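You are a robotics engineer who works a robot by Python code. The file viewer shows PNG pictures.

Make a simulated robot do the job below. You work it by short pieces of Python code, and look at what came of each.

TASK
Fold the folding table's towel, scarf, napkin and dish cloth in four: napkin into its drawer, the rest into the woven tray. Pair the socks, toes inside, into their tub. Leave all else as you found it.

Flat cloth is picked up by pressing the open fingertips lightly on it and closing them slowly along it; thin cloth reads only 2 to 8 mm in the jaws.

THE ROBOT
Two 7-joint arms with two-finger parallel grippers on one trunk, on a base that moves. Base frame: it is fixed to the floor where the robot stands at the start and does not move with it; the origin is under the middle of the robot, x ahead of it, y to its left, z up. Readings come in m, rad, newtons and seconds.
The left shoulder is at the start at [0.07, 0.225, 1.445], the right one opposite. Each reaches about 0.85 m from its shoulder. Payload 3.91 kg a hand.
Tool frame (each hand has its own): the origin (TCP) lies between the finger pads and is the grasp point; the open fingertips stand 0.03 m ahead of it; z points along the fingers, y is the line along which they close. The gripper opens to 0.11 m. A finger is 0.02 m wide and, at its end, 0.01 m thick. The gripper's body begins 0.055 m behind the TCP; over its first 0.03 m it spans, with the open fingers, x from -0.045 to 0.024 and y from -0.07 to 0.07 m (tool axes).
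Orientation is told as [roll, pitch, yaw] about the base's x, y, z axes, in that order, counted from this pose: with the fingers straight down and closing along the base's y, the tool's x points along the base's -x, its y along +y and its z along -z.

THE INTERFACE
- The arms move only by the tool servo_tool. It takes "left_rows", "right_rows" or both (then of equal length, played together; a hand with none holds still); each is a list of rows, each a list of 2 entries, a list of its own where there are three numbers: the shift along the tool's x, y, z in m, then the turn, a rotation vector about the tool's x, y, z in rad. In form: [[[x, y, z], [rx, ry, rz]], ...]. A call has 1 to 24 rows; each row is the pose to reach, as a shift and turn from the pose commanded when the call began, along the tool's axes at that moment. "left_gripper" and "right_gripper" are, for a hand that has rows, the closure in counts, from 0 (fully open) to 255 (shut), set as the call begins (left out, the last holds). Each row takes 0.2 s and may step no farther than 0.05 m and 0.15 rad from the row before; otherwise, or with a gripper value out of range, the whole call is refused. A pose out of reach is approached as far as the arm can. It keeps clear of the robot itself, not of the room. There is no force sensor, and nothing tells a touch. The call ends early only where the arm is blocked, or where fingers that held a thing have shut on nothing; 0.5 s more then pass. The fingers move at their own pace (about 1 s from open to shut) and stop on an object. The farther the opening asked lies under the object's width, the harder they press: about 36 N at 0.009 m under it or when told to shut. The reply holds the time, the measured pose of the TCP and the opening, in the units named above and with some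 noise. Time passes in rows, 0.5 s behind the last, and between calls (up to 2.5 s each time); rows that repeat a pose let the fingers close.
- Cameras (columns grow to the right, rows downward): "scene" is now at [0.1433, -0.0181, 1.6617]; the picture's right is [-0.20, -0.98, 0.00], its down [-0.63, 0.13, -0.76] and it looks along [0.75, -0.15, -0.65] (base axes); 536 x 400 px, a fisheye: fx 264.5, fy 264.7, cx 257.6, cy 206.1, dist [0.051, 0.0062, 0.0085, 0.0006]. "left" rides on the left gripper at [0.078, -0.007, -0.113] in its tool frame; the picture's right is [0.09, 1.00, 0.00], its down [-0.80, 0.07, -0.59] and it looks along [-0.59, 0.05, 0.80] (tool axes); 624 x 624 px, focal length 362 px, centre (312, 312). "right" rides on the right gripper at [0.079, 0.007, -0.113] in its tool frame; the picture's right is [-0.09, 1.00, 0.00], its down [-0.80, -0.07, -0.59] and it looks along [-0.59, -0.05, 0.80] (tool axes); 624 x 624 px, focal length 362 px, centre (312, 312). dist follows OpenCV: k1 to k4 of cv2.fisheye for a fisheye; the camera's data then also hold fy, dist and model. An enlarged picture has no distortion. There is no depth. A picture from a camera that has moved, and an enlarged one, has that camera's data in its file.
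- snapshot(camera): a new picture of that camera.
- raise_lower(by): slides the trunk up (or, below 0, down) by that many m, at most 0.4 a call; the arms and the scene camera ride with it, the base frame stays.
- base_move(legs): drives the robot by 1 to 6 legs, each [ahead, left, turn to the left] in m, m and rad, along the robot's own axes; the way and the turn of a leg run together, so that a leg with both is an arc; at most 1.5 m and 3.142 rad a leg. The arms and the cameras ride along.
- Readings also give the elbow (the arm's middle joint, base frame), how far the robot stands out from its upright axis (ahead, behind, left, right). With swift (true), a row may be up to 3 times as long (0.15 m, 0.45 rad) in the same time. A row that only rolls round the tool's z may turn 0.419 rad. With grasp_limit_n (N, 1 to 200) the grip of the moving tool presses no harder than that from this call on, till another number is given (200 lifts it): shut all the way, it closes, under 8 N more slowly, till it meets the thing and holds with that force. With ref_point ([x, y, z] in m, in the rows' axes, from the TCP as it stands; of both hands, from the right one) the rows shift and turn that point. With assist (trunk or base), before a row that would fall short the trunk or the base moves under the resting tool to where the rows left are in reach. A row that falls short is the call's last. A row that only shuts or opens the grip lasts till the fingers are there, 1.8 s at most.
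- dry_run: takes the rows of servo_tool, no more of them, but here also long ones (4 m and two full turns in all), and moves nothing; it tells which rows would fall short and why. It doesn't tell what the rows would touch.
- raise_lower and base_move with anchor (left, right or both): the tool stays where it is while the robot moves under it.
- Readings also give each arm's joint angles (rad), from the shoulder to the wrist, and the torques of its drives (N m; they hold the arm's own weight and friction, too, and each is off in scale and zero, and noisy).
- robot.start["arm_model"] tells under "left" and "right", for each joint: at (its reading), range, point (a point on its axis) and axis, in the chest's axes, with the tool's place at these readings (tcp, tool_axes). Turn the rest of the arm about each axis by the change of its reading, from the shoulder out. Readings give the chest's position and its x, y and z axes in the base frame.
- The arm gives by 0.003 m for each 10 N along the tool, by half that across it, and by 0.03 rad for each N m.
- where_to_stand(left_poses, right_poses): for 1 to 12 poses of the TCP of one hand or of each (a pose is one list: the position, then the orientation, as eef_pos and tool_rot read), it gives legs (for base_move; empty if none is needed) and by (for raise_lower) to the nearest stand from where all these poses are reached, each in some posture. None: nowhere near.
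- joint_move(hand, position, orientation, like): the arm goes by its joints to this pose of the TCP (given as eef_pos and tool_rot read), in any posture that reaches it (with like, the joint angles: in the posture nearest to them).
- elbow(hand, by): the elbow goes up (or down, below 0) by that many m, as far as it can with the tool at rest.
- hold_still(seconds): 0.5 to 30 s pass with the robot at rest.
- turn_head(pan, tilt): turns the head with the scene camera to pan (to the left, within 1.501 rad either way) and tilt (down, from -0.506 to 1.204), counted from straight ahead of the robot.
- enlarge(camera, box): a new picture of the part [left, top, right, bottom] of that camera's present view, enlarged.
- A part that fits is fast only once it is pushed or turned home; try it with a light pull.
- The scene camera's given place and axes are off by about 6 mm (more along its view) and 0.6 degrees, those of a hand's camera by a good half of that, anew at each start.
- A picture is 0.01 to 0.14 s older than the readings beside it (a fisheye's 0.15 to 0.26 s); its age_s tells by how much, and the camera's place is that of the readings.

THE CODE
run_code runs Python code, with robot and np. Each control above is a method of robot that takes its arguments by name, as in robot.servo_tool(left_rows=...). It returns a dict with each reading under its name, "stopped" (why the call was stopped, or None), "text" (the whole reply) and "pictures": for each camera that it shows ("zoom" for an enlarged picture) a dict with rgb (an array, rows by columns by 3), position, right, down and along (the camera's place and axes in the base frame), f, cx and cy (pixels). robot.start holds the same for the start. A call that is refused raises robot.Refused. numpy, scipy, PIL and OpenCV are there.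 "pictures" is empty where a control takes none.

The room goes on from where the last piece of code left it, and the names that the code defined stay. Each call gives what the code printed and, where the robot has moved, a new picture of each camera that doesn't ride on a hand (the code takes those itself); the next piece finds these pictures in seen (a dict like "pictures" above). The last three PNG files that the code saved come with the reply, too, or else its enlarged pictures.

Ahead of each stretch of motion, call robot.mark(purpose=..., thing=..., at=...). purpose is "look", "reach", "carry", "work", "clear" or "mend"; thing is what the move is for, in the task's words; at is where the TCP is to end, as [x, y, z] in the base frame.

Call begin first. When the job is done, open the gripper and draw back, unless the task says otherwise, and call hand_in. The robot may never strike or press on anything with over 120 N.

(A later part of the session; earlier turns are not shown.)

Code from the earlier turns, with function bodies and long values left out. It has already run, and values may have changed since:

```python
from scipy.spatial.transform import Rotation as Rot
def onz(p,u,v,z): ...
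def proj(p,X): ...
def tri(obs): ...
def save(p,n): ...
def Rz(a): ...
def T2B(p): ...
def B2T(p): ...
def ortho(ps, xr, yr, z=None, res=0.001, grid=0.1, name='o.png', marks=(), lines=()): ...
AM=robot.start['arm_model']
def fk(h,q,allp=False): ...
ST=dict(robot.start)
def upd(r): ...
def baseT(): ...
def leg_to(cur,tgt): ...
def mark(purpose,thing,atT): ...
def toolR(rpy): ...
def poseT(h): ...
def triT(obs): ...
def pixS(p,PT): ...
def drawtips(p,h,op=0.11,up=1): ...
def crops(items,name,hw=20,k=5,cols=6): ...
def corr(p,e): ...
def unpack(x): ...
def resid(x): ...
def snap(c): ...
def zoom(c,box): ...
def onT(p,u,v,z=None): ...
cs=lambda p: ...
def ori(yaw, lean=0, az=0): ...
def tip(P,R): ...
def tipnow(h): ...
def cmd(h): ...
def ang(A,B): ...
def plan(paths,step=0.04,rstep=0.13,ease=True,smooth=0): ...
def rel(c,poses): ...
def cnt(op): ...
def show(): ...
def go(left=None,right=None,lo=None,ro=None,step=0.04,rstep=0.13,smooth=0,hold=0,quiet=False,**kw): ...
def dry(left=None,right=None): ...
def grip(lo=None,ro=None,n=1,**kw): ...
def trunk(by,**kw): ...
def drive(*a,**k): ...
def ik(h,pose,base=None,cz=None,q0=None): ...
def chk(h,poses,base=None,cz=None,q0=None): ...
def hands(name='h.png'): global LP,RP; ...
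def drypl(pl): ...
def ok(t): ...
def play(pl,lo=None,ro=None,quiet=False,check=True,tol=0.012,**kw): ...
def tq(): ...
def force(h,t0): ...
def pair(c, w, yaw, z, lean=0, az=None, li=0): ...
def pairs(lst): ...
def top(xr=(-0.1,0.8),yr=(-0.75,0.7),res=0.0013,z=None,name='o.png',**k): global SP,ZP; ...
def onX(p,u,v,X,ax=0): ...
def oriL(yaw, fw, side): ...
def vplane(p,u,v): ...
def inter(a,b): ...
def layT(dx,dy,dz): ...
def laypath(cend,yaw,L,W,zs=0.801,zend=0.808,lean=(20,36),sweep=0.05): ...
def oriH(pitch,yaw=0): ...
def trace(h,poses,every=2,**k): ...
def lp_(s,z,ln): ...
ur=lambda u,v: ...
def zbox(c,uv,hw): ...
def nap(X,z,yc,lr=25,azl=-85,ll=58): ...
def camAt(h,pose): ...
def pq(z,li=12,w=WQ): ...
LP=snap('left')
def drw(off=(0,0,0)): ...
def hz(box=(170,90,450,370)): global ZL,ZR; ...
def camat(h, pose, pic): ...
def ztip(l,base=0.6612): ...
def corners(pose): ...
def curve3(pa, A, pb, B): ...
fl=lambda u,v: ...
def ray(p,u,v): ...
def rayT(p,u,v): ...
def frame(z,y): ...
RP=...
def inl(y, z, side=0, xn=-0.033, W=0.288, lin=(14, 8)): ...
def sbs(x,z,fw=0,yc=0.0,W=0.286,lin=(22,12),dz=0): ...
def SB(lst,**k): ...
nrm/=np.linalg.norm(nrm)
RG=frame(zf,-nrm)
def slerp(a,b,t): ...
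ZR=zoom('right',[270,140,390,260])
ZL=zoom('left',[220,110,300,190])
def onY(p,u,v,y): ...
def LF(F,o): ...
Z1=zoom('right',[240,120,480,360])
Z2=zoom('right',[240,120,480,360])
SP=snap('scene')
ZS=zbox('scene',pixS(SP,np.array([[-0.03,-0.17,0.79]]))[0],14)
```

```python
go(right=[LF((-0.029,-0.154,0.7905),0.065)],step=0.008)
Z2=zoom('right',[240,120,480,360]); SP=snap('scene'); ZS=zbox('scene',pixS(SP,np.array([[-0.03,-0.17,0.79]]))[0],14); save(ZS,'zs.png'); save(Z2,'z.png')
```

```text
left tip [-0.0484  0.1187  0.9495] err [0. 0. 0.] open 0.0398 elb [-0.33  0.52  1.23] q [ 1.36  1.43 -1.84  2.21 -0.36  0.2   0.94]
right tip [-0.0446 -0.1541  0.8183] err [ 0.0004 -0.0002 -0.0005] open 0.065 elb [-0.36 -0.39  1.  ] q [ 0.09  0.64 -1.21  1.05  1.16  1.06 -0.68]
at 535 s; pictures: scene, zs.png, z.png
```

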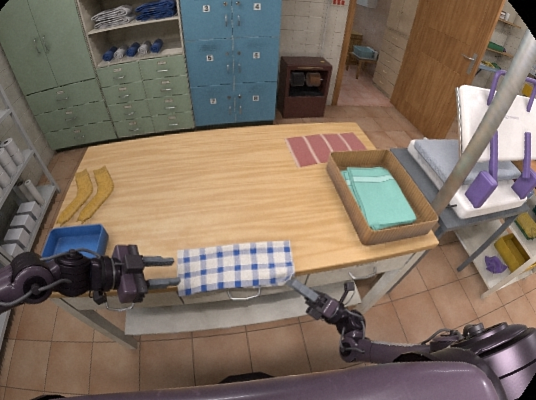

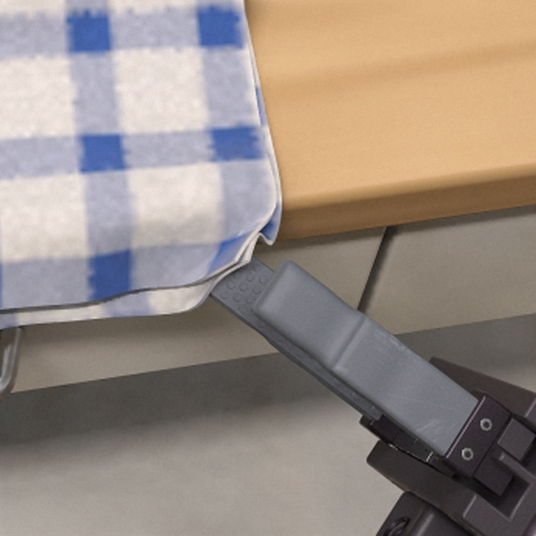

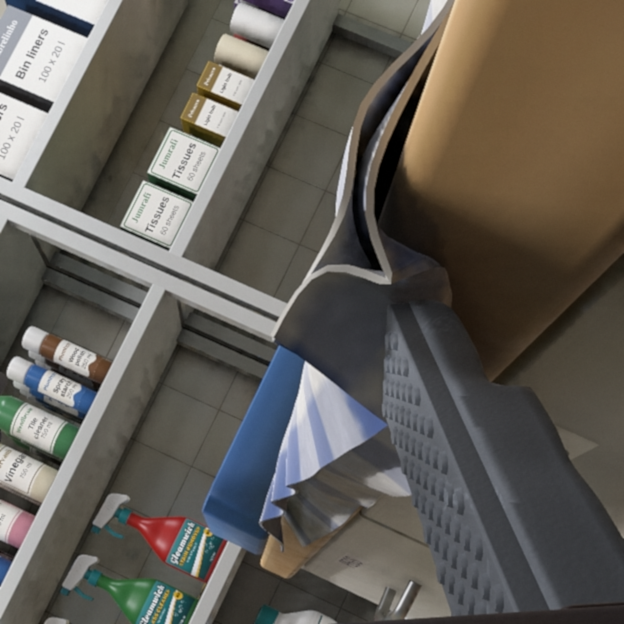

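```python
ZS=zbox('scene',pixS(SP,np.array([[-0.028,-0.16,0.80]]))[0],7); ZR=zoom('right',[320,190,420,290]); save(ZS,'zs.png'); save(ZR,'z.png')
ZL=zoom('left',[220,110,300,190]); save(ZL,'zl.png')
```

```text
at 535 s; pictures: zs.png, z.png, zl.png
```

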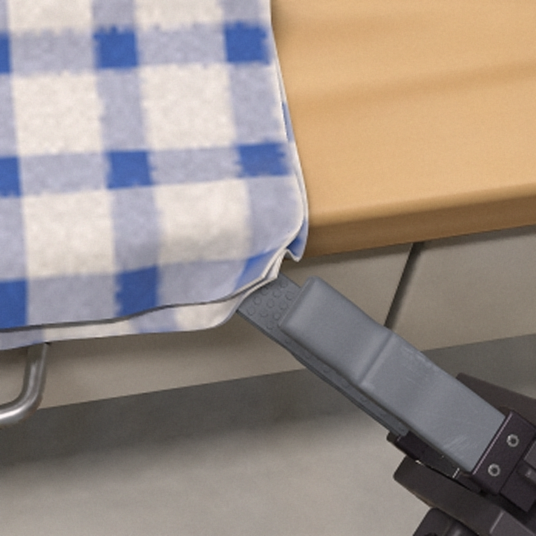

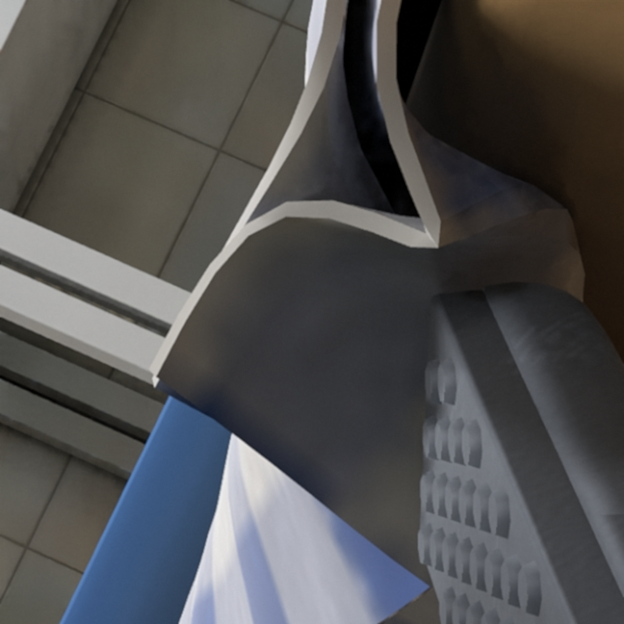

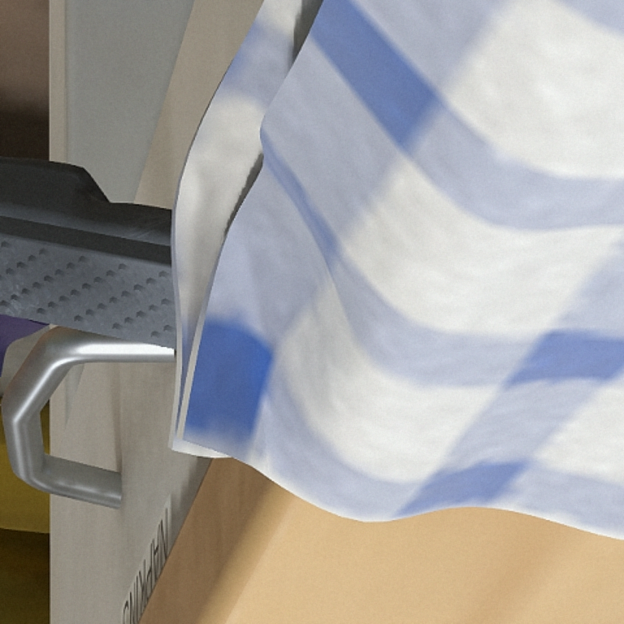

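```python
p,r=poseT('right')
for nm,a,b in[('lower',(172,447),(153,378)),('top',(183,440),(157,386))]:
    X,e=triT([(ZL,*a),(ZR,*b)]); print(nm,X,e,'tool',np.round(r.T@(X-p),4))
X,e=triT([(ZS,296,261),(ZR,438,240)]); print('kink',X,e,np.round(r.T@(X-p),4))
```

```text
lower [-0.0339 -0.1596  0.806 ] [0.0006 0.0006] tool [0.0062 0.016  0.0283]
top [-0.033  -0.1555  0.8061] [0.0008 0.0008] tool [0.0039 0.0163 0.0319]
kink [-0.0228 -0.1729  0.7915] [0.0004 0.0004] [0.0172 0.034  0.0205]
at 535 s; pictures: none, as the robot has not moved
```

```python
mark('mend','check cloth',LF((-0.027,-0.156,0.783),0.065)[0])
go(right=[LF((-0.048,-0.160,0.781),0.065),LF((-0.036,-0.162,0.762),0.065),LF((-0.024,-0.162,0.749),0.065),LF((-0.0145,-0.160,0.750),0.065)],step=0.012,quiet=True)
Z1=zoom('right',[240,120,480,360])
go(right=[LF((-0.017,-0.159,0.759),0.065),LF((-0.025,-0.158,0.768),0.065),LF((-0.027,-0.157,0.783),0.065)],step=0.008)
Z2=zoom('right',[240,120,480,360]); save(np.hstack([Z1['rgb'],Z2['rgb']]),'z.png'); SP=snap('scene'); ZS=zbox('scene',pixS(SP,np.array([[-0.03,-0.17,0.79]]))[0],14); save(ZS,'zs.png')
```

```text
left tip [-0.0483  0.1188  0.9494] err [0. 0. 0.] open 0.0398 elb [-0.33  0.52  1.23] q [ 1.36  1.43 -1.84  2.21 -0.36  0.2   0.94]
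right tip [-0.0424 -0.1572  0.8112] err [ 0.0006 -0.0002 -0.0001] open 0.065 elb [-0.36 -0.38  1.  ] q [ 0.08  0.61 -1.17  0.99  1.17  1.1  -0.65]
at 539 s; pictures: scene, z.png, zs.png
```

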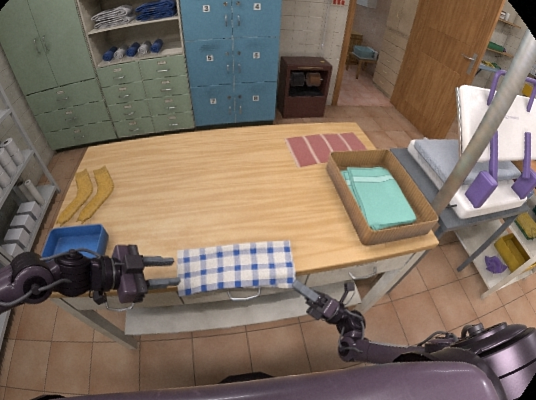

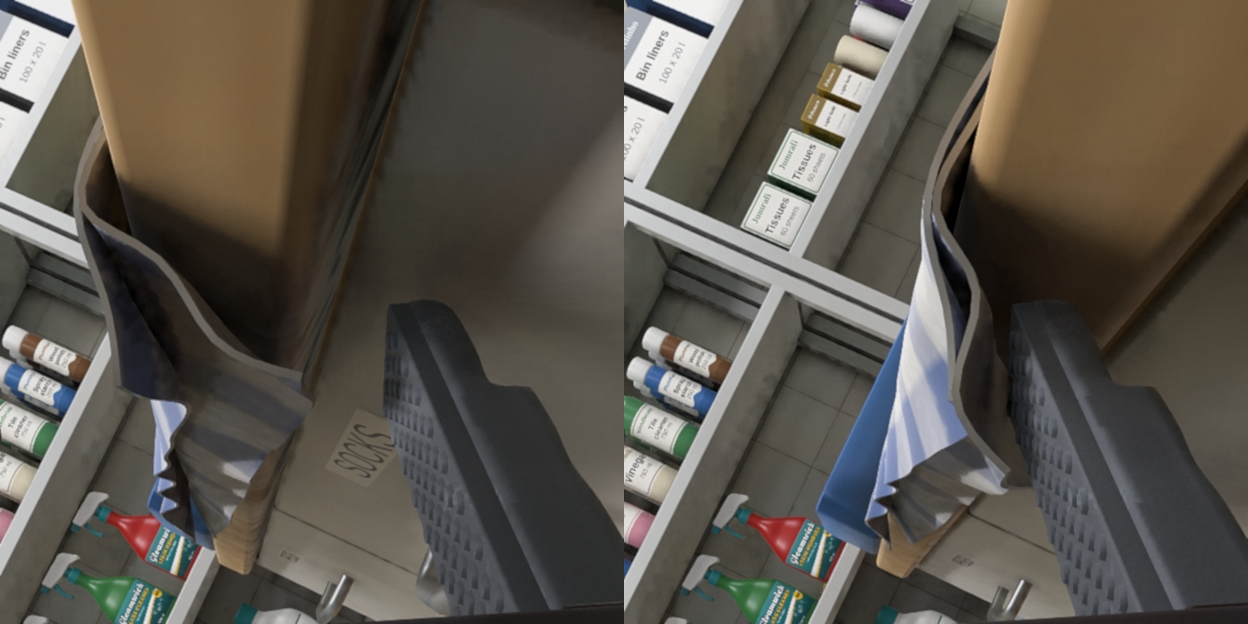

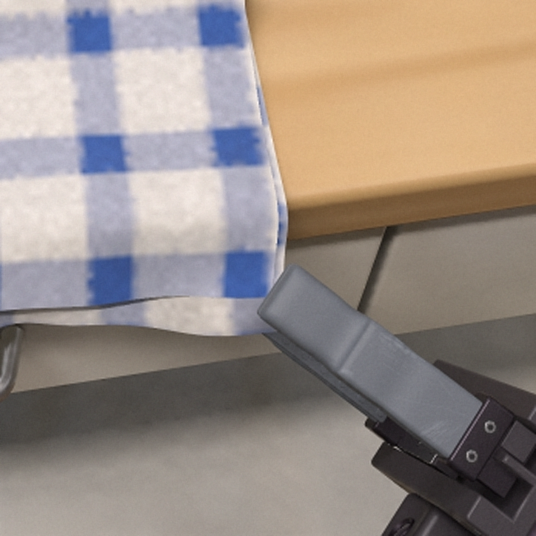

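```python
grip(ro=0,grasp_limit_n=30,quiet=True); grip(ro=0)
Z2=zoom('right',[200,120,440,360]); save(Z2,'z.png'); SP=snap('scene'); ZS=zbox('scene',pixS(SP,np.array([[-0.03,-0.17,0.80]]))[0],14); save(ZS,'zs.png')
```

```text
left tip [-0.0483  0.1188  0.9494] err [0. 0. 0.] open 0.0398 elb [-0.33  0.52  1.23] q [ 1.36  1.43 -1.84  2.21 -0.36  0.2   0.94]
right tip [-0.0431 -0.1568  0.8111] err [-0.0001  0.0002 -0.0003] open 0.0022 elb [-0.36 -0.38  0.99] q [ 0.08  0.6  -1.16  0.99  1.17  1.11 -0.64]
at 542 s; pictures: scene, z.png, zs.png
```

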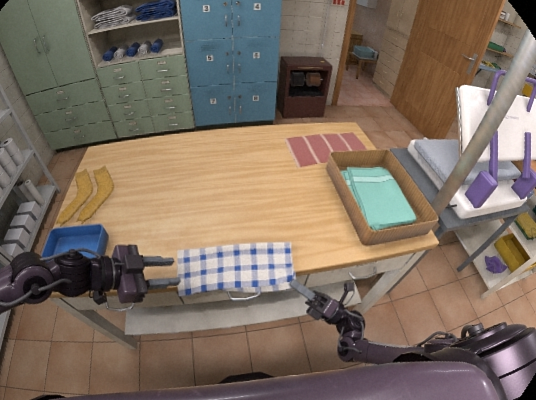

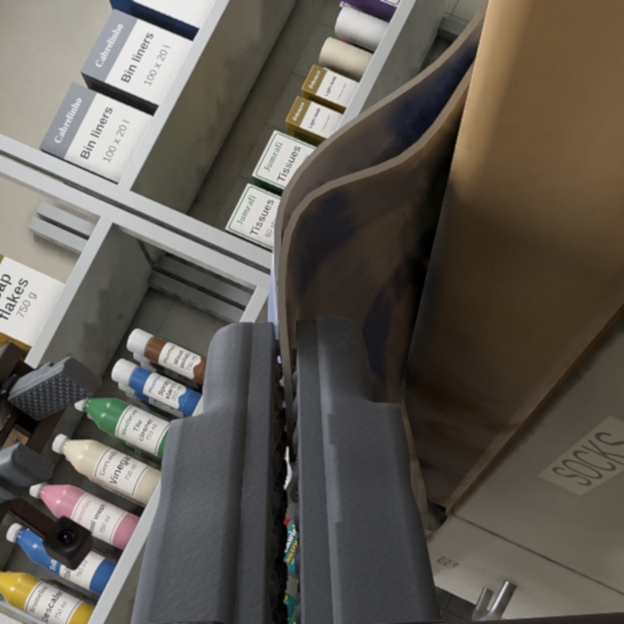

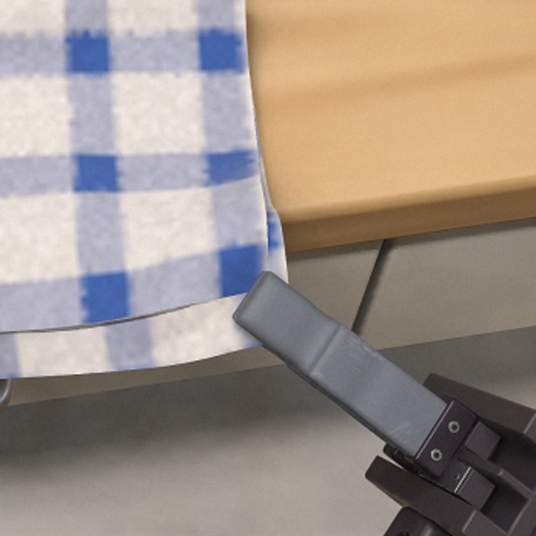

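```python
RH2=ori(-90,44,90); r0=cmd('right'); print(np.degrees(ang(RG,RH2)))
Rp=[tip((-0.035,-0.145,0.88),slerp(RG,RH2,0.2)),tip((0.01,-0.11,1.03),slerp(RG,RH2,0.62)),tip((0.05,-0.08,1.18),RH2)]
Lp=[tip((-0.04,0.17,0.99),ori(-78,58,-74)),tip((-0.01,0.22,1.04),ori(-82,62,-80)),tip((0.02,0.22,1.06),ori(-85,65,-85))]
pl=plan({'left':Lp,'right':Rp},0.03,0.12,smooth=1); t=drypl(pl); print(len(pl['left']),t)
if ok(t):
    mark('work','check cloth',tip((0.05,-0.08,1.18),RH2)[0])
    play(pl); upd(robot.hold_still(seconds=0.8))
    hands(); ZS=zoom('scene',[170,130,330,290]); save(ZS,'zs.png')
```

```text
104.71489847711834
17 every row is in reach
left tip [0.0198 0.2205 1.0599] err [-0.0003  0.0005 -0.0001] open 0.0398 elb [-0.32  0.52  1.25] q [ 1.52  1.4  -1.64  1.76 -0.73  0.93  0.82]
right tip [ 0.05   -0.0801  1.1802] err [-0.0001 -0.0001  0.0002] open 0.0022 elb [-0.21 -0.45  1.35] q [ 2.1   0.91 -1.81  1.73 -0.95  0.79 -1.95]
at 547 s; pictures: scene, h.png, zs.png
```

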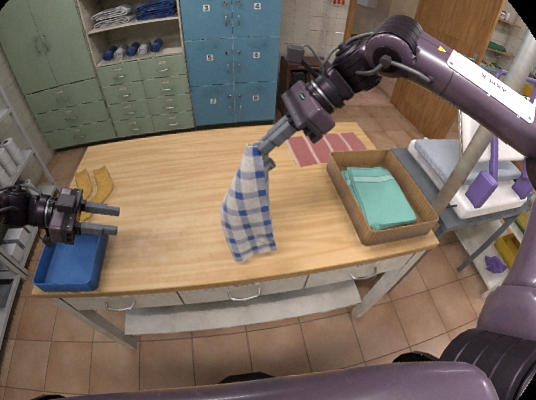

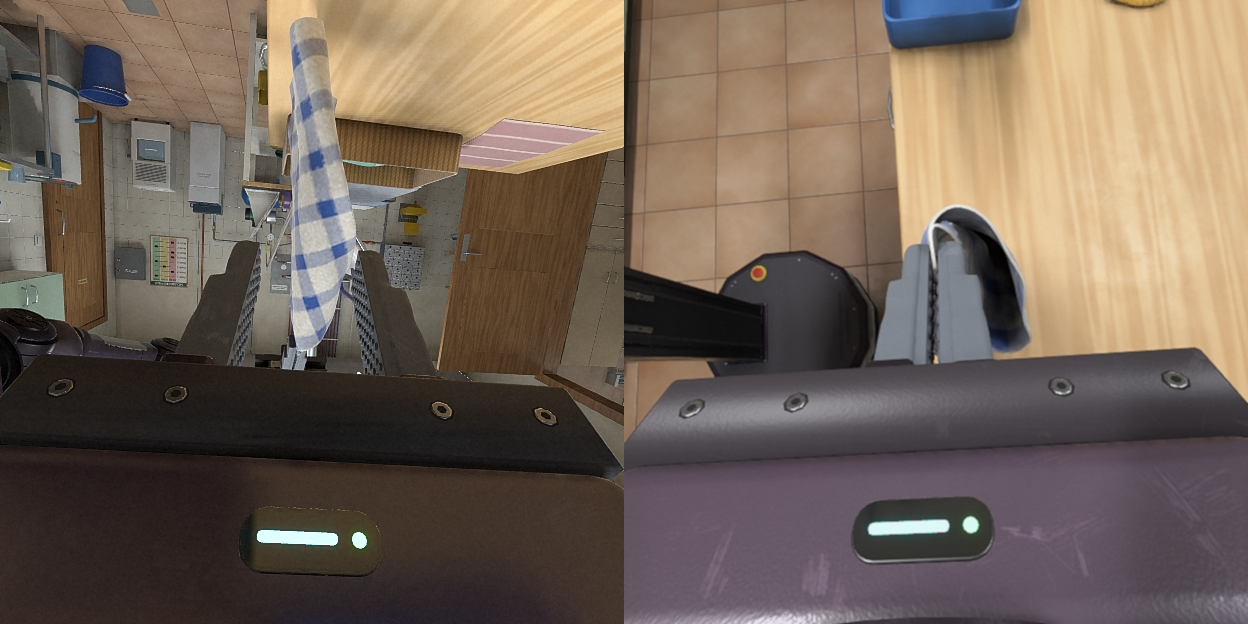

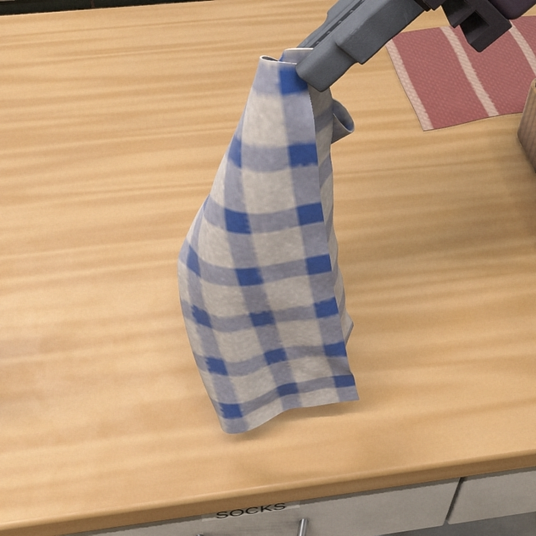

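```python
ZR=zoom('right',[270,190,440,360]); ZS=zoom('scene',[238,135,288,185]); ZL=zoom('left',[260,230,400,370]); save(ZS,'zs.png'); save(np.hstack([ZL['rgb'][::-1,::-1],ZR['rgb']]),'z.png')
```

```text
at 549 s; pictures: zs.png, z.png
```

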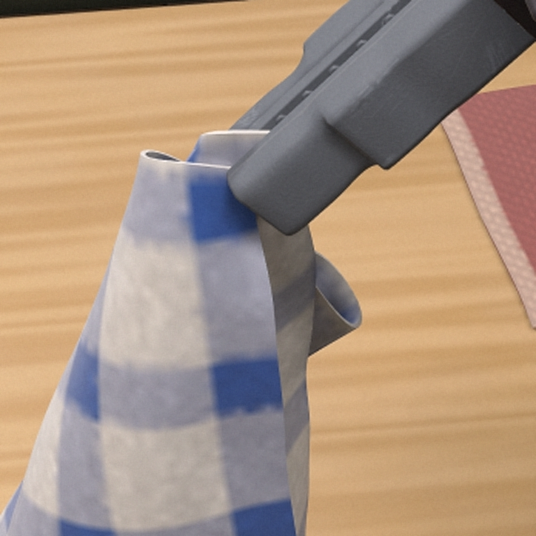

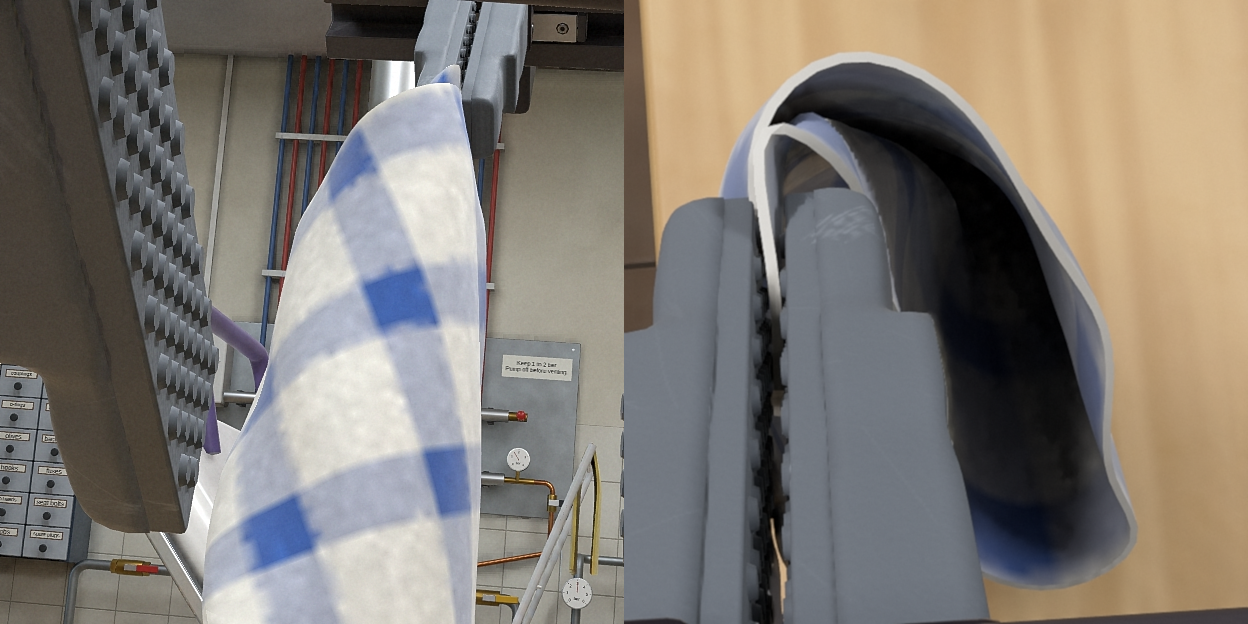

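```python
curve3(ZS,[(358,325),(350,290),(330,262),(335,310)],ZR,[(985-624,572),(1050-624,588),(1110-624,572),(1136-624,535),(1118-624,470),(1108-624,380),(1075-624,270)])
print(tipnow('right'))
```

```text
(358, 325) [ 0.0794 -0.1167  1.1105] 0.0008 0
(350, 290) [ 0.095  -0.1184  1.1096] 0.0 29
(330, 262) [ 0.1025 -0.114   1.1139] 0.0001 51
(335, 310) [ 0.1035 -0.1165  1.0956] 0.0 41
[ 0.0504 -0.08    1.1803]
at 549 s; pictures: none, as the robot has not moved
```

```python
Gn=np.array([0.16,-0.07,1.185])
Rp=[tip((0.09,-0.075,1.183),ori(-135,40,45)),tip((0.13,-0.07,1.185),ori(-180,36,0)),tip(Gn,ori(-225,32,-45))]
Lp=[tip((0.02,0.19,1.065),ori(-75,68,-75)),tip((0.015,0.11,1.08),ori(-60,72,-60)),tip((0.025,0.02,1.10),ori(-45,75,-45))]
pl=plan({'left':Lp,'right':Rp},0.03,0.11,smooth=1); t=drypl(pl); print(len(pl['left']),t)
if ok(t):
    mark('reach','check cloth',Lp[-1][0])
    play(pl,lo=0.05); upd(robot.hold_still(seconds=1.0))
    hands(); ZS=zoom('scene',[170,110,330,270]); save(ZS,'zs.png')
```

```text
23 every row is in reach
left tip [0.0253 0.022  1.1001] err [0.0003 0.002  0.0001] open 0.0499 elb [-0.26  0.5   1.22] q [ 1.36  1.19 -1.7   2.4   0.01 -0.46  1.37]
right tip [ 0.1605 -0.0694  1.1847] err [ 0.0004  0.0007 -0.0003] open 0.0022 elb [-0.18 -0.15  1.45] q [ 2.38 -0.18 -2.33  1.14 -1.37  0.56  0.27]
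at 556 s; pictures: scene, h.png, zs.png
```

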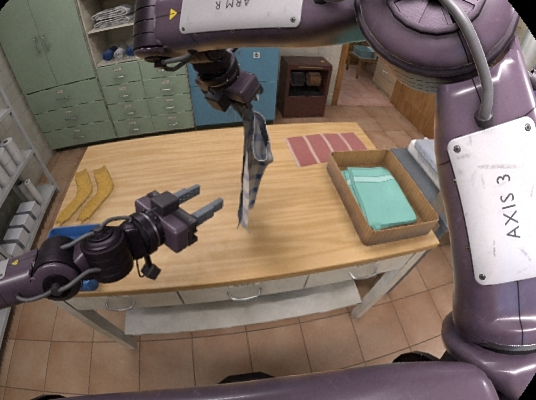

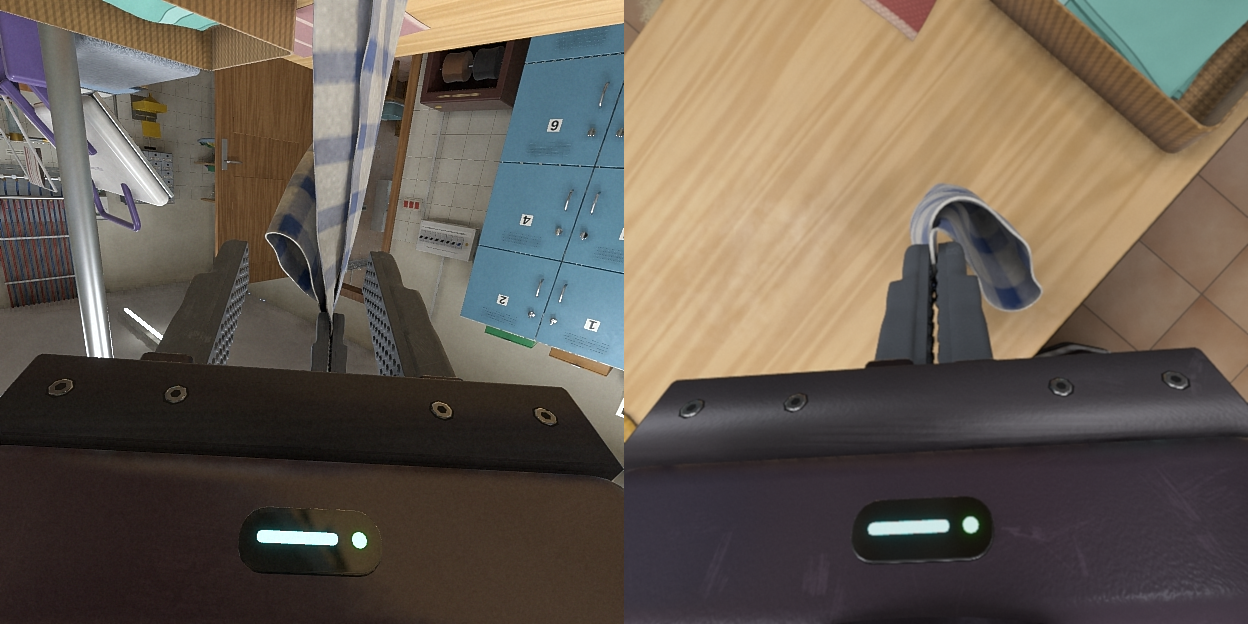

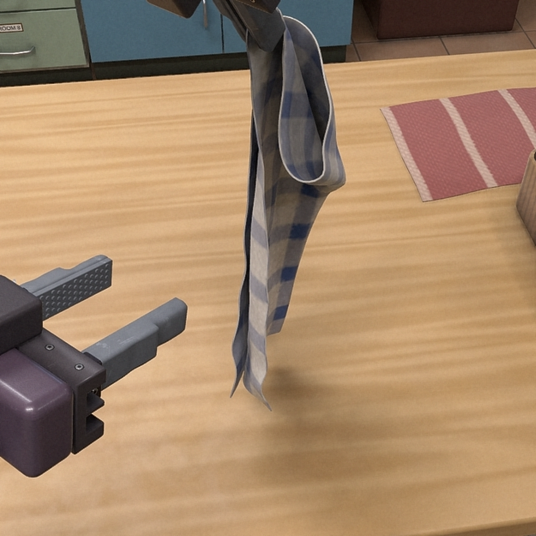

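```python
import inspect
show()
```

```text
left tip [0.0252 0.0219 1.1002] err [0.0002 0.0019 0.0002] open 0.0499 elb [-0.26  0.5   1.22] q [ 1.36  1.19 -1.7   2.4   0.01 -0.46  1.37]
right tip [ 0.1606 -0.0697  1.1849] err [ 0.0005  0.0004 -0.0001] open 0.0022 elb [-0.18 -0.15  1.45] q [ 2.38 -0.18 -2.33  1.14 -1.37  0.56  0.27]
at 556 s; pictures: none, as the robot has not moved
```

```python
hands(); ZS=zoom('scene',[170,110,330,270]); save(ZS,'zs.png'); SP=snap('scene'); save(SP,'s.png')
```

```text
at 556 s; pictures: h.png, zs.png, s.png
```

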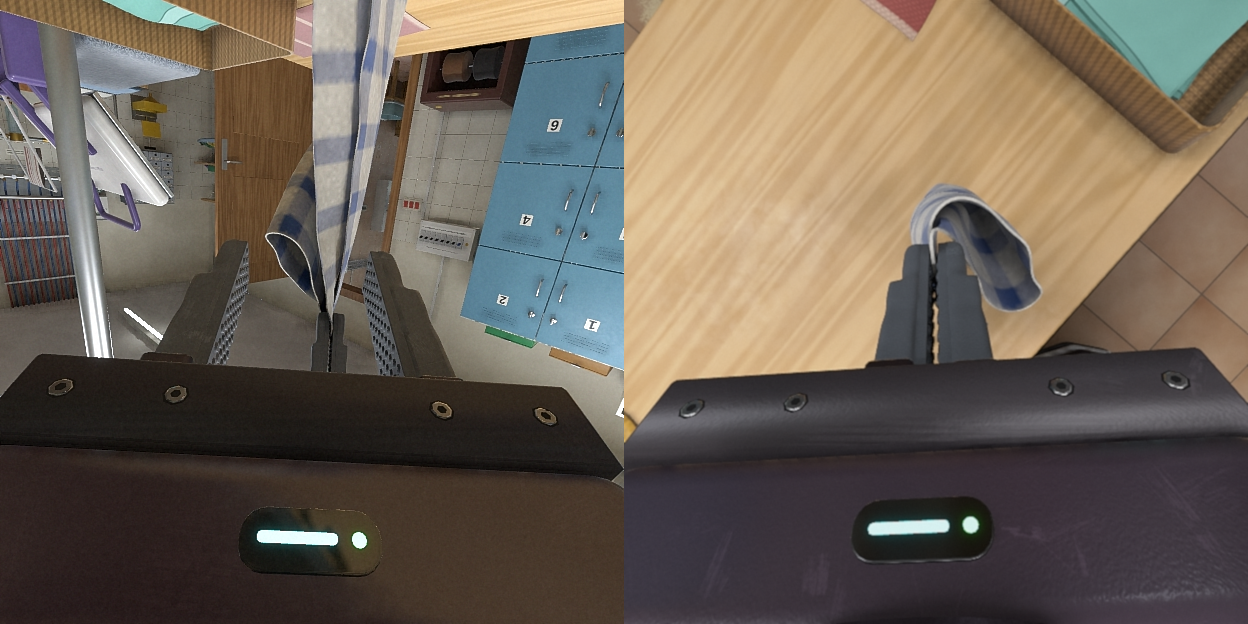

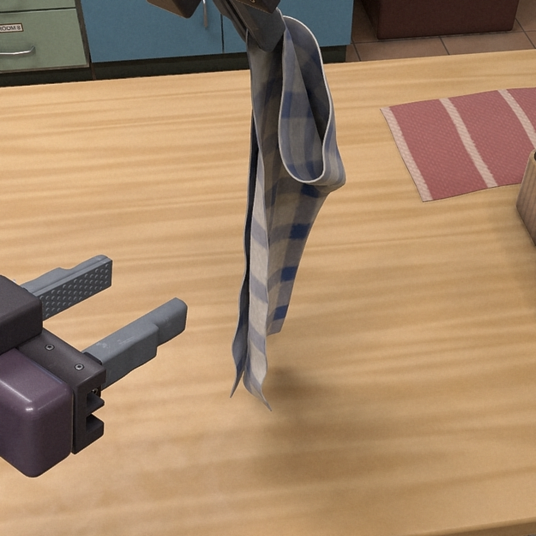

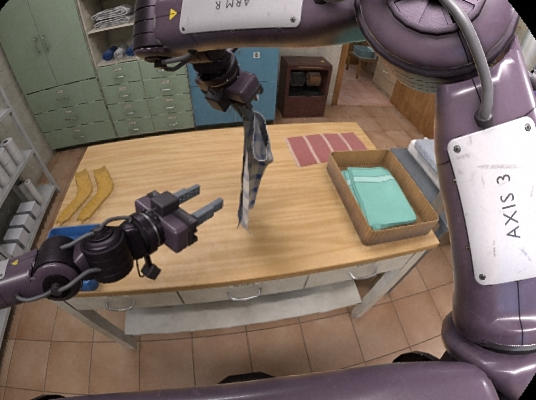

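```python
ZL=zoom('left',[235,170,395,330]); ZR=zoom('right',[275,165,435,325]); save(np.hstack([ZL['rgb'],ZR['rgb']]),'z.png')
print(ZL['rgb'].shape)
print(triT([(LP,267,235),(RP,400,310),(ZS,315,183)]))
print(triT([(LP,267,235),(RP,415,292),(ZS,315,183)]))
print(triT([(LP,267,235),(RP,385,310),(ZS,315,183)]))
```

```text
(624, 624, 3)
(array([ 0.1004, -0.0918,  1.1102]), array([0.0031, 0.0077, 0.0053]))
(array([ 0.1027, -0.0985,  1.1104]), array([0.002 , 0.0021, 0.0024]))
(array([ 0.1036, -0.09  ,  1.1091]), array([0.0068, 0.0135, 0.0078]))
at 556 s; pictures: z.png
```

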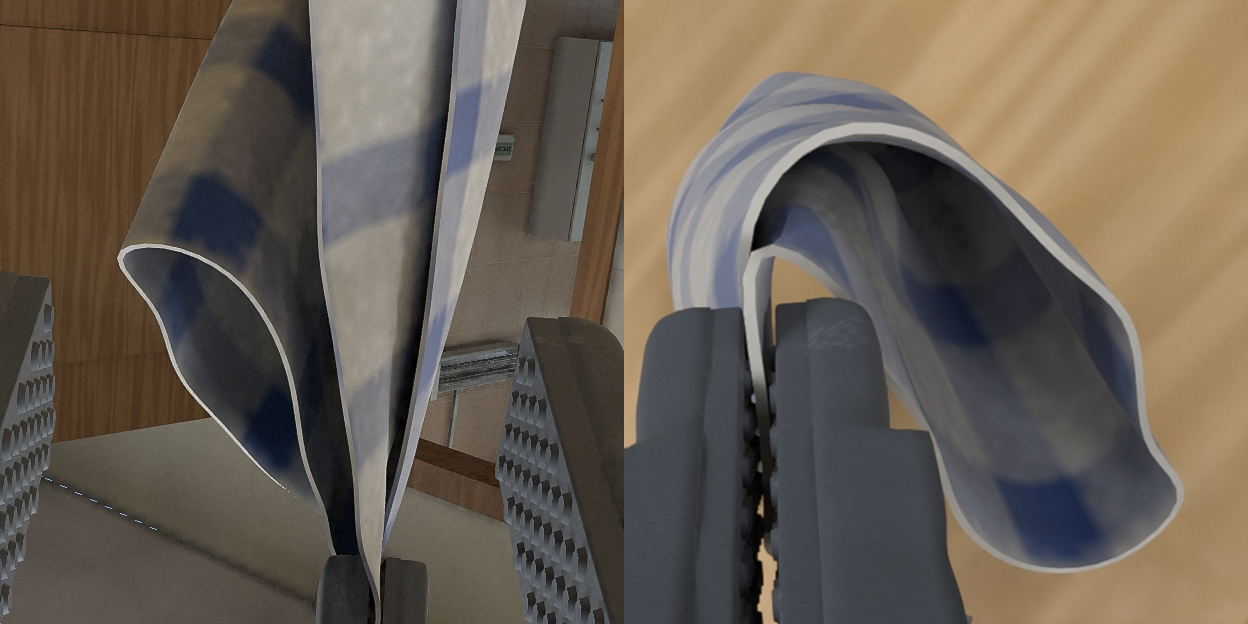

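```python
BR=[(128,250),(160,160),(240,128),(330,150),(410,225),(490,305),(515,370),(520,430),(555,490),(510,555),(430,570),(360,545),(310,430),(270,370),(215,290),(160,252)]
AL=[(303,460),(290,370),(250,290),(200,258),(140,245),(121,260),(150,300),(175,370),(230,440),(290,492)]
print('outer half'); curve3(ZL,AL[4:],ZR,BR[2:10])
print('inner half'); curve3(ZL,AL[:5],ZR,BR[8:])
AS=[(310,40),(328,90),(330,140),(325,175),(308,183),(287,168),(280,130),(283,80)]
print('scene outer'); curve3(ZS,AS[:5],ZR,BR[2:11]); print('scene inner'); curve3(ZS,AS[4:],ZR,BR[8:])
print('scene/left'); curve3(ZS,AS[:5],ZL,AL[4:]); curve3(ZS,AS[4:],ZL,AL[:6])
print('crease edge'); 
curve3(ZL,[(150,185),(190,90),(230,0)],ZS,[(343,185),(322,205),(305,260),(283,330)])
```

```text
outer half
(140, 245) [ 0.103  -0.0946  1.11  ] 0.0 111
(121, 260) [ 0.1042 -0.1011  1.1142] 0.0006 102
(150, 300) [ 0.1125 -0.1014  1.1236] 0.0 92
(175, 370) [ 0.1229 -0.1035  1.1409] 0.0 75
(230, 440) [ 0.1451 -0.1066  1.1619] 0.0 40
(290, 492) [ 0.1646 -0.103   1.178 ] 0.0001 14
inner half
(303, 460) [ 0.1416 -0.0789  1.1586] 0.0 67
(290, 370) [ 0.1309 -0.0756  1.1352] 0.0001 57
(250, 290) [ 0.1168 -0.0757  1.1166] 0.0 42
(200, 258) [ 0.1078 -0.0816  1.1106] 0.0001 28
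(140, 245) [ 0.103  -0.0946  1.11  ] 0.0 9
scene outer
(310, 40) [ 0.1336 -0.0966  1.1952] 0.0 55
(328, 90) [ 0.1509 -0.1118  1.1469] 0.0015 29
(330, 140) [ 0.1282 -0.1118  1.1228] 0.0 52
(325, 175) [ 0.1151 -0.1069  1.1037] 0.0001 72
(308, 183) [ 0.1025 -0.093   1.1083] 0.0001 99
scene inner
(308, 183) [ 0.1025 -0.093   1.1083] 0.0002 11
(287, 168) [ 0.1101 -0.0796  1.1163] 0.0 31
(280, 130) [ 0.1174 -0.0759  1.1419] 0.0 37
(283, 80) [ 0.1554 -0.0831  1.1544] 0.0 90
scene/left
(310, 40) [ 0.1637 -0.1021  1.1776] 0.0 119
(328, 90) [ 0.1402 -0.1111  1.1541] 0.0001 84
(330, 140) [ 0.1213 -0.1104  1.1278] 0.0001 50
(325, 175) [ 0.1047 -0.1036  1.1136] 0.0014 21
(308, 183) [ 0.101  -0.0925  1.1096] 0.0 1
(308, 183) [ 0.101  -0.0925  1.1096] 0.0 96
(287, 168) [ 0.1134 -0.0801  1.1138] 0.0 60
(280, 130) [ 0.1305 -0.0776  1.1325] 0.0001 28
(283, 80) [ 0.1456 -0.082   1.1604] 0.0004 0
crease edge
(150, 185) [ 0.1171 -0.1162  1.0979] 0.0059 0
(190, 90) [ 0.136  -0.1226  1.0796] 0.0035 0
(230, 0) [ 0.1553 -0.129   1.0612] 0.0012 0
at 556 s; pictures: none, as the robot has not moved
```

```python
curve3(ZL,[(340,400),(322,250),(312,50)],ZS,[(252,60),(252,150),(255,230),(243,320),(248,380)])
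curve3(ZL,[(425,350),(440,200),(457,30)],ZS,[(250,60),(250,150),(245,230),(238,320),(232,395)])
zg=np.array([0.951,-0.168,-0.259]); RG=frame(zg,[0.05,0.94,-0.33]); G=np.array([0.126,-0.097,1.108])
pre=[tip((0.04,-0.06,1.118),slerp(cmd('left')[1],RG,0.7)),tip(G-RG[:,2]*0.065,RG),tip(G,RG)]
q=chk('left',pre)
print('unwind')
Lu=[tip((0.126,-0.095,1.13),slerp(RG,ori(0,22,0),0.35)),tip((0.126,-0.09,1.15),slerp(RG,ori(0,22,0),0.7)),tip((0.126,-0.085,1.16),ori(0,22,0))]
chk('left',Lu,q0=q)
Ru=[tip((0.185,-0.065,1.18),ori(-270,15,-90)),tip((0.21,-0.07,1.17),ori(-315,15,-135)),tip((0.23,-0.085,1.16),ori(-360,15,180))]
chk('right',Ru)
print(AM['right']['range'])
```

```text
(340, 400) [ 0.1294 -0.0589  1.1376] 0.0001 22
(322, 250) [ 0.1172 -0.0572  1.1051] 0.0001 40
(312, 50) [ 0.1089 -0.0568  1.0684] 0.0001 58
(425, 350) [ 0.1579 -0.0604  1.1301] 0.0002 17
(440, 200) [ 0.1566 -0.0598  1.0974] 0.0003 30
(457, 30) [ 0.1505 -0.0562  1.0632] 0.0002 46
left [ 0.013 -0.05   1.125] err 0.0000 [ 1.43  0.54 -1.78  2.25  0.25 -1.34  1.66] elbow [-0.13  0.37  1.21]
left [ 0.036 -0.081  1.133] err 0.0000 [ 1.35  0.32 -1.67  2.05  0.29 -1.56  1.68] elbow [-0.11  0.31  1.18]
left [ 0.097 -0.092  1.116] err 0.0000 [ 1.27  0.29 -1.6   1.85  0.24 -1.38  1.66] elbow [-0.11  0.3   1.16]
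unwind
left [ 0.101 -0.091  1.147] err 0.0000 [ 0.84  0.03 -0.94  1.79  0.01 -1.58  1.1 ] elbow [-0.16  0.22  1.06]
left [ 0.108 -0.088  1.174] err 0.0000 [ 0.87 -0.27 -0.64  1.58 -0.05 -1.87  0.8 ] elbow [-0.16  0.14  1.08]
left [ 0.115 -0.085  1.188] err 0.0235 [ 1.01 -0.38 -0.52  1.33  0.07 -1.99  0.57] elbow [-0.15  0.11  1.12]
right [ 0.185 -0.057  1.209] err 0.0527 [ 2.19 -0.27 -2.55  0.69 -1.45  1.    0.69] elbow [-0.15 -0.13  1.4 ]
right [ 0.215 -0.065  1.199] err 0.1001 [ 2.11 -0.23 -2.55  0.59 -1.45  1.06  1.4 ] elbow [-0.13 -0.14  1.39]
right [ 0.238 -0.085  1.189] err 0.1089 [ 2.09 -0.1  -2.55  0.62 -1.21  1.2   2.34] elbow [-0.12 -0.18  1.38]
[[-1.15192, 2.96706], [-0.40143, 2.56563], [-2.56563, 2.56563], [0.03491, 2.51327], [-1.46608, 1.46608], [-2.00713, 2.00713], [-3.00197, 3.00197]]
at 556 s; pictures: none, as the robot has not moved
```

```python
def IL(y,z,th=0,xl=0.125,w=0.105,li=(20,12),dz=0):
    # in-line hold; th>0: fingers tipped toward +Y
    Rx=Rot.from_rotvec([np.radians(th),0,0]).as_matrix()
    return tip((xl,y,z),Rx@ori(0,li[0],0)),tip((xl+w,y,z+dz),Rx@ori(0,li[1],180))
print(IL(0,1,30)[0][1][:,2])
path=[(-0.42,1.17,0),(-0.50,1.11,10),(-0.60,1.08,15),(-0.64,0.98,0),(-0.60,0.96,-15),(-0.53,0.91,-28),(-0.485,0.845,-30)]
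bs=(-0.30,-0.565,0)
for cz in (1.3,1.42):
  for h,k,seeds in(('right',1,[[2.2,0.3,-2.2,1.3,-1.0,1.0,2.4],[1.2,1.0,-1.4,1.5,-1.0,1.0,2.0]]),('left',0,[[1.0,0.5,-1.0,1.6,0.3,-1.5,1.0]])):
    for s in seeds:
        print(cz,h); chk(h,[IL(*p)[k] for p in path],base=bs,cz=cz,q0=s)
```

```text
[ 0.342   0.4698 -0.8138]
1.3 right
right [ 0.236 -0.42   1.199] err 0.0476 [ 2.2  -0.38 -2.32  0.86 -0.97  1.25  2.98] elbow [-0.   -0.66  1.45]
right [ 0.236 -0.505  1.139] err 0.0000 [ 2.11 -0.14 -2.28  1.07 -0.93  1.09  2.92] elbow [ 0.03 -0.73  1.44]
right [ 0.236 -0.608  1.108] err 0.0000 [ 2.11  0.2  -2.31  1.36 -0.85  0.94  2.83] elbow [ 0.03 -0.84  1.44]
right [ 0.236 -0.64   1.009] err 0.0000 [ 1.97  0.03 -2.47  1.26 -0.88  0.83  2.82] elbow [ 0.05 -0.78  1.4 ]
right [ 0.236 -0.592  0.988] err 0.0000 [ 1.77 -0.35 -2.55  0.82 -1.27  0.92  2.64] elbow [ 0.05 -0.68  1.34]
right [ 0.236 -0.516  0.936] err 0.0810 [ 1.56 -0.38 -2.21  0.69 -1.45  0.4   2.65] elbow [ 0.04 -0.66  1.29]
right [ 0.236 -0.47   0.87 ] err 0.1236 [ 1.29 -0.38 -1.83  0.51 -1.45 -0.13  2.53] elbow [ 0.03 -0.66  1.22]
1.3 right
right [ 0.236 -0.42   1.199] err 0.0476 [ 2.2  -0.38 -2.32  0.86 -0.97  1.25  2.98] elbow [-0.   -0.66  1.45]
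right [ 0.236 -0.505  1.139] err 0.0000 [ 2.11 -0.14 -2.28  1.07 -0.93  1.09  2.92] elbow [ 0.03 -0.73  1.44]
right [ 0.236 -0.608  1.108] err 0.0000 [ 2.11  0.2  -2.31  1.36 -0.85  0.94  2.83] elbow [ 0.03 -0.84  1.44]
right [ 0.236 -0.64   1.009] err 0.0000 [ 1.97  0.03 -2.47  1.26 -0.88  0.83  2.82] elbow [ 0.05 -0.78  1.4 ]
right [ 0.236 -0.592  0.988] err 0.0000 [ 1.77 -0.35 -2.55  0.82 -1.27  0.92  2.64] elbow [ 0.05 -0.68  1.34]
right [ 0.236 -0.516  0.936] err 0.0810 [ 1.56 -0.38 -2.21  0.69 -1.45  0.4   2.65] elbow [ 0.04 -0.66  1.29]
right [ 0.236 -0.47   0.87 ] err 0.1236 [ 1.29 -0.38 -1.83  0.51 -1.45 -0.13  2.53] elbow [ 0.03 -0.66  1.22]
1.3 left
left [ 0.115 -0.42   1.198] err 0.1033 [ 0.15  0.05 -0.27  2.49  0.   -1.99  0.27] elbow [-0.16 -0.33  1.01]
left [ 0.115 -0.505  1.138] err 0.0843 [ 0.28  0.21 -0.65  2.33 -0.   -1.99  0.6 ] elbow [-0.13 -0.29  1.02]
left [ 0.115 -0.607  1.107] err 0.0858 [ 0.49  0.07 -0.94  2.03 -0.   -1.99  0.83] elbow [-0.08 -0.34  1.04]
left [ 0.115 -0.64   1.008] err 0.0000 [ 0.38 -0.01 -0.96  1.87  0.07 -1.9   0.89] elbow [-0.11 -0.36  1.03]
left [ 0.115 -0.593  0.987] err 0.0000 [ 0.02  0.01 -0.66  2.07  0.07 -1.65  0.65] elbow [-0.21 -0.35  1.  ]
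left [ 0.115 -0.517  0.935] err 0.0071 [-0.11 -0.38 -0.32  2.01  1.45 -1.54 -1.16] elbow [-0.24 -0.46  1.02]
left [ 0.115 -0.471  0.869] err 0.0410 [-0.05 -0.38 -0.06  1.85  1.45 -1.67 -1.37] elbow [-0.22 -0.45  1.02]
1.42 right
right [ 0.236 -0.42   1.199] err 0.0411 [ 1.96 -0.38 -2.29  0.86 -0.97  1.    2.98] elbow [ 0.03 -0.66  1.51]
right [ 0.236 -0.505  1.139] err 0.0000 [ 1.86 -0.14 -2.29  1.03 -0.88  0.87  2.9 ] elbow [ 0.06 -0.73  1.49]
right [ 0.236 -0.608  1.108] err 0.0000 [ 1.85  0.18 -2.32  1.28 -0.77  0.75  2.79] elbow [ 0.06 -0.83  1.49]
right [ 0.236 -0.64   1.009] err 0.0000 [ 1.67 -0.03 -2.51  1.05 -0.81  0.71  2.79] elbow [ 0.07 -0.77  1.44]
right [ 0.236 -0.592  0.988] err 0.0127 [ 1.4  -0.38 -2.55  0.49 -1.26  0.72  2.55] elbow [ 0.04 -0.67  1.36]
right [ 0.236 -0.516  0.936] err 0.0485 [ 0.8  -0.38 -0.64  0.43 -0.18 -1.63  0.89] elbow [-0.02 -0.67  1.24]
right [ 0.236 -0.47   0.87 ] err 0.1120 [ 0.72 -0.38 -0.75  0.43 -0.2  -1.44  0.98] elbow [-0.04 -0.67  1.22]
1.42 right
right [ 0.236 -0.42   1.199] err 0.0411 [ 1.96 -0.38 -2.29  0.86 -0.97  1.    2.98] elbow [ 0.03 -0.66  1.51]
right [ 0.236 -0.505  1.139] err 0.0000 [ 1.86 -0.14 -2.29  1.03 -0.88  0.87  2.9 ] elbow [ 0.06 -0.73  1.49]
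right [ 0.236 -0.608  1.108] err 0.0000 [ 1.85  0.18 -2.32  1.28 -0.77  0.75  2.79] elbow [ 0.06 -0.83  1.49]
right [ 0.236 -0.64   1.009] err 0.0000 [ 1.67 -0.03 -2.51  1.05 -0.81  0.71  2.79] elbow [ 0.07 -0.77  1.44]
right [ 0.236 -0.592  0.988] err 0.0127 [ 1.4  -0.38 -2.55  0.49 -1.26  0.72  2.55] elbow [ 0.04 -0.67  1.36]
right [ 0.236 -0.516  0.936] err 0.0485 [ 0.8  -0.38 -0.64  0.43 -0.18 -1.63  0.89] elbow [-0.02 -0.67  1.24]
right [ 0.236 -0.47   0.87 ] err 0.1120 [ 0.72 -0.38 -0.75  0.43 -0.2  -1.44  0.98] elbow [-0.04 -0.67  1.22]
1.42 left
left [ 0.115 -0.42   1.198] err 0.0178 [ 0.02  0.11 -0.3   2.38  0.   -1.99  0.31] elbow [-0.2  -0.31  1.12]
left [ 0.115 -0.505  1.138] err 0.0071 [ 0.25  0.26 -0.77  2.14 -0.   -1.99  0.73] elbow [-0.14 -0.28  1.14]
left [ 0.115 -0.607  1.107] err 0.0110 [ 0.46  0.07 -1.06  1.82 -0.   -1.99  0.95] elbow [-0.09 -0.34  1.16]
left [ 0.115 -0.64   1.008] err 0.0000 [ 0.3   0.08 -1.03  1.68  0.04 -1.59  0.99] elbow [-0.13 -0.33  1.14]
left [ 0.115 -0.593  0.987] err 0.0000 [-0.05  0.11 -0.64  1.84 -0.16 -1.3   0.87] elbow [-0.23 -0.32  1.12]
left [ 0.115 -0.517  0.935] err 0.0000 [-0.22  0.08 -0.18  1.77 -0.73 -0.93  1.02] elbow [-0.27 -0.32  1.12]
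left [ 0.115 -0.471  0.869] err 0.0000 [-0.2   0.14 -0.11  1.56 -0.74 -0.71  0.92] elbow [-0.27 -0.3   1.13]
at 556 s; pictures: none, as the robot has not moved
```

```python
def asnow(pose,base,cz):
    b=baseT(); c=ST['chest position'][2]
    Rr=Rz(b[2]-base[2]); P=Rr@(pose[0]-np.array([base[0],base[1],cz]))+np.array([b[0],b[1],c]); return P,Rr@pose[1]
def dryT(L,R): 
    a={}
    if L: a['left_rows']=rel(cmd('left'),L)
    if R: a['right_rows']=rel(cmd('right'),R)
    return robot.dry_run(**a)['text']
import time
def trial(base,cz,li=(20,12),xl=0.125,path=path,pr=True):
    ps=[IL(*p,li=li,xl=xl) for p in path]; L=[asnow(p[0],base,cz) for p in ps]; R=[asnow(p[1],base,cz) for p in ps]
    l0=pre[-1]; r0=cmd('right')
    Rm=[(r0[0]+(R[0][0]-r0[0])*t,ori(-225-135*t,20,-45-135*t)) for t in(0.33,0.66)]
    Lm=[(l0[0]+(L[0][0]-l0[0])*t,slerp(l0[1],L[0][1],t)) for t in(0.33,0.66)]
    t=dryT(pre+Lm+L,[r0]*3+Rm+R)
    if pr: print(base,cz,li,'->',t[:600])
    return t
for by in(-0.45,-0.36):
    for cz in(1.3,1.42):
        trial((-0.30,by,0),cz)
```

```text
(-0.3, -0.45, 0) 1.3 (20, 12) -> left hand would fall short: row 6, 7, 8, 9, 10, 11 (row 6: joint 6 at its end (1 is at the shoulder); short by 0.067 m and 0.367 rad; another posture of the arm reaches the last pose; with assist the robot looks for a place from which the rows are in reach)
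right hand would fall short: row 4, 5, 6, 7, 8, 9, 10, 11, 12 (row 4: the arm would meet the robot's body; short by 0.036 m and 0.646 rad; no clear posture reaches the last pose from here; it does with the base 0.141 m ahead and 0.141 to the left; it does with the tool turned by [0.401, -0.314, -0.087] rad about the base axes; with assist t
(-0.3, -0.45, 0) 1.42 (20, 12) -> left hand would fall short: row 6, 7, 8, 9, 10 (row 6: joint 6 at its end (1 is at the shoulder); short by 0.022 m and 0.105 rad; another posture of the arm reaches the last pose; with assist the robot looks for a place from which the rows are in reach)
right hand would fall short: row 4, 5, 6, 7, 8, 9, 11, 12 (row 4: the arm would meet the robot's body; short by 0.053 m and 0.593 rad; no clear posture reaches the last pose from here; it does with the base 0.071 m ahead and 0.071 to the left and the trunk moved by -0.3; it does with the tool turned by [0.122, -0.489, 0.122] rad about the base 
(-0.3, -0.36, 0) 1.3 (20, 12) -> left hand would fall short: row 6, 7, 8, 9, 10, 11, 12 (row 6: joint 6 at its end (1 is at the shoulder); short by 0.05 m and 0.349 rad; another posture of the arm reaches the last pose; with assist the robot looks for a place from which the rows are in reach)
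right hand would fall short: row 4, 5, 6, 7, 8, 12 (row 4: the arm would meet the robot's body; short by 0.022 m and 0.576 rad; the last pose is in reach with the trunk moved by 0.05 m; with assist the robot looks for a place from which the rows are in reach)
(-0.3, -0.36, 0) 1.42 (20, 12) -> left hand would fall short: row 6, 7, 8, 9, 10, 11 (row 6: joint 6 at its end (1 is at the shoulder); short by 0.017 m and 0.087 rad; another posture of the arm reaches the last pose; with assist the robot looks for a place from which the rows are in reach)
right hand would fall short: row 4, 5, 6, 7, 8, 11, 12 (row 4: the arm would meet the robot's body; short by 0.042 m and 0.524 rad; the last pose is in reach with the trunk moved by -0.15 m; with assist the robot looks for a place from which the rows are in reach)
at 556 s; pictures: scene
```

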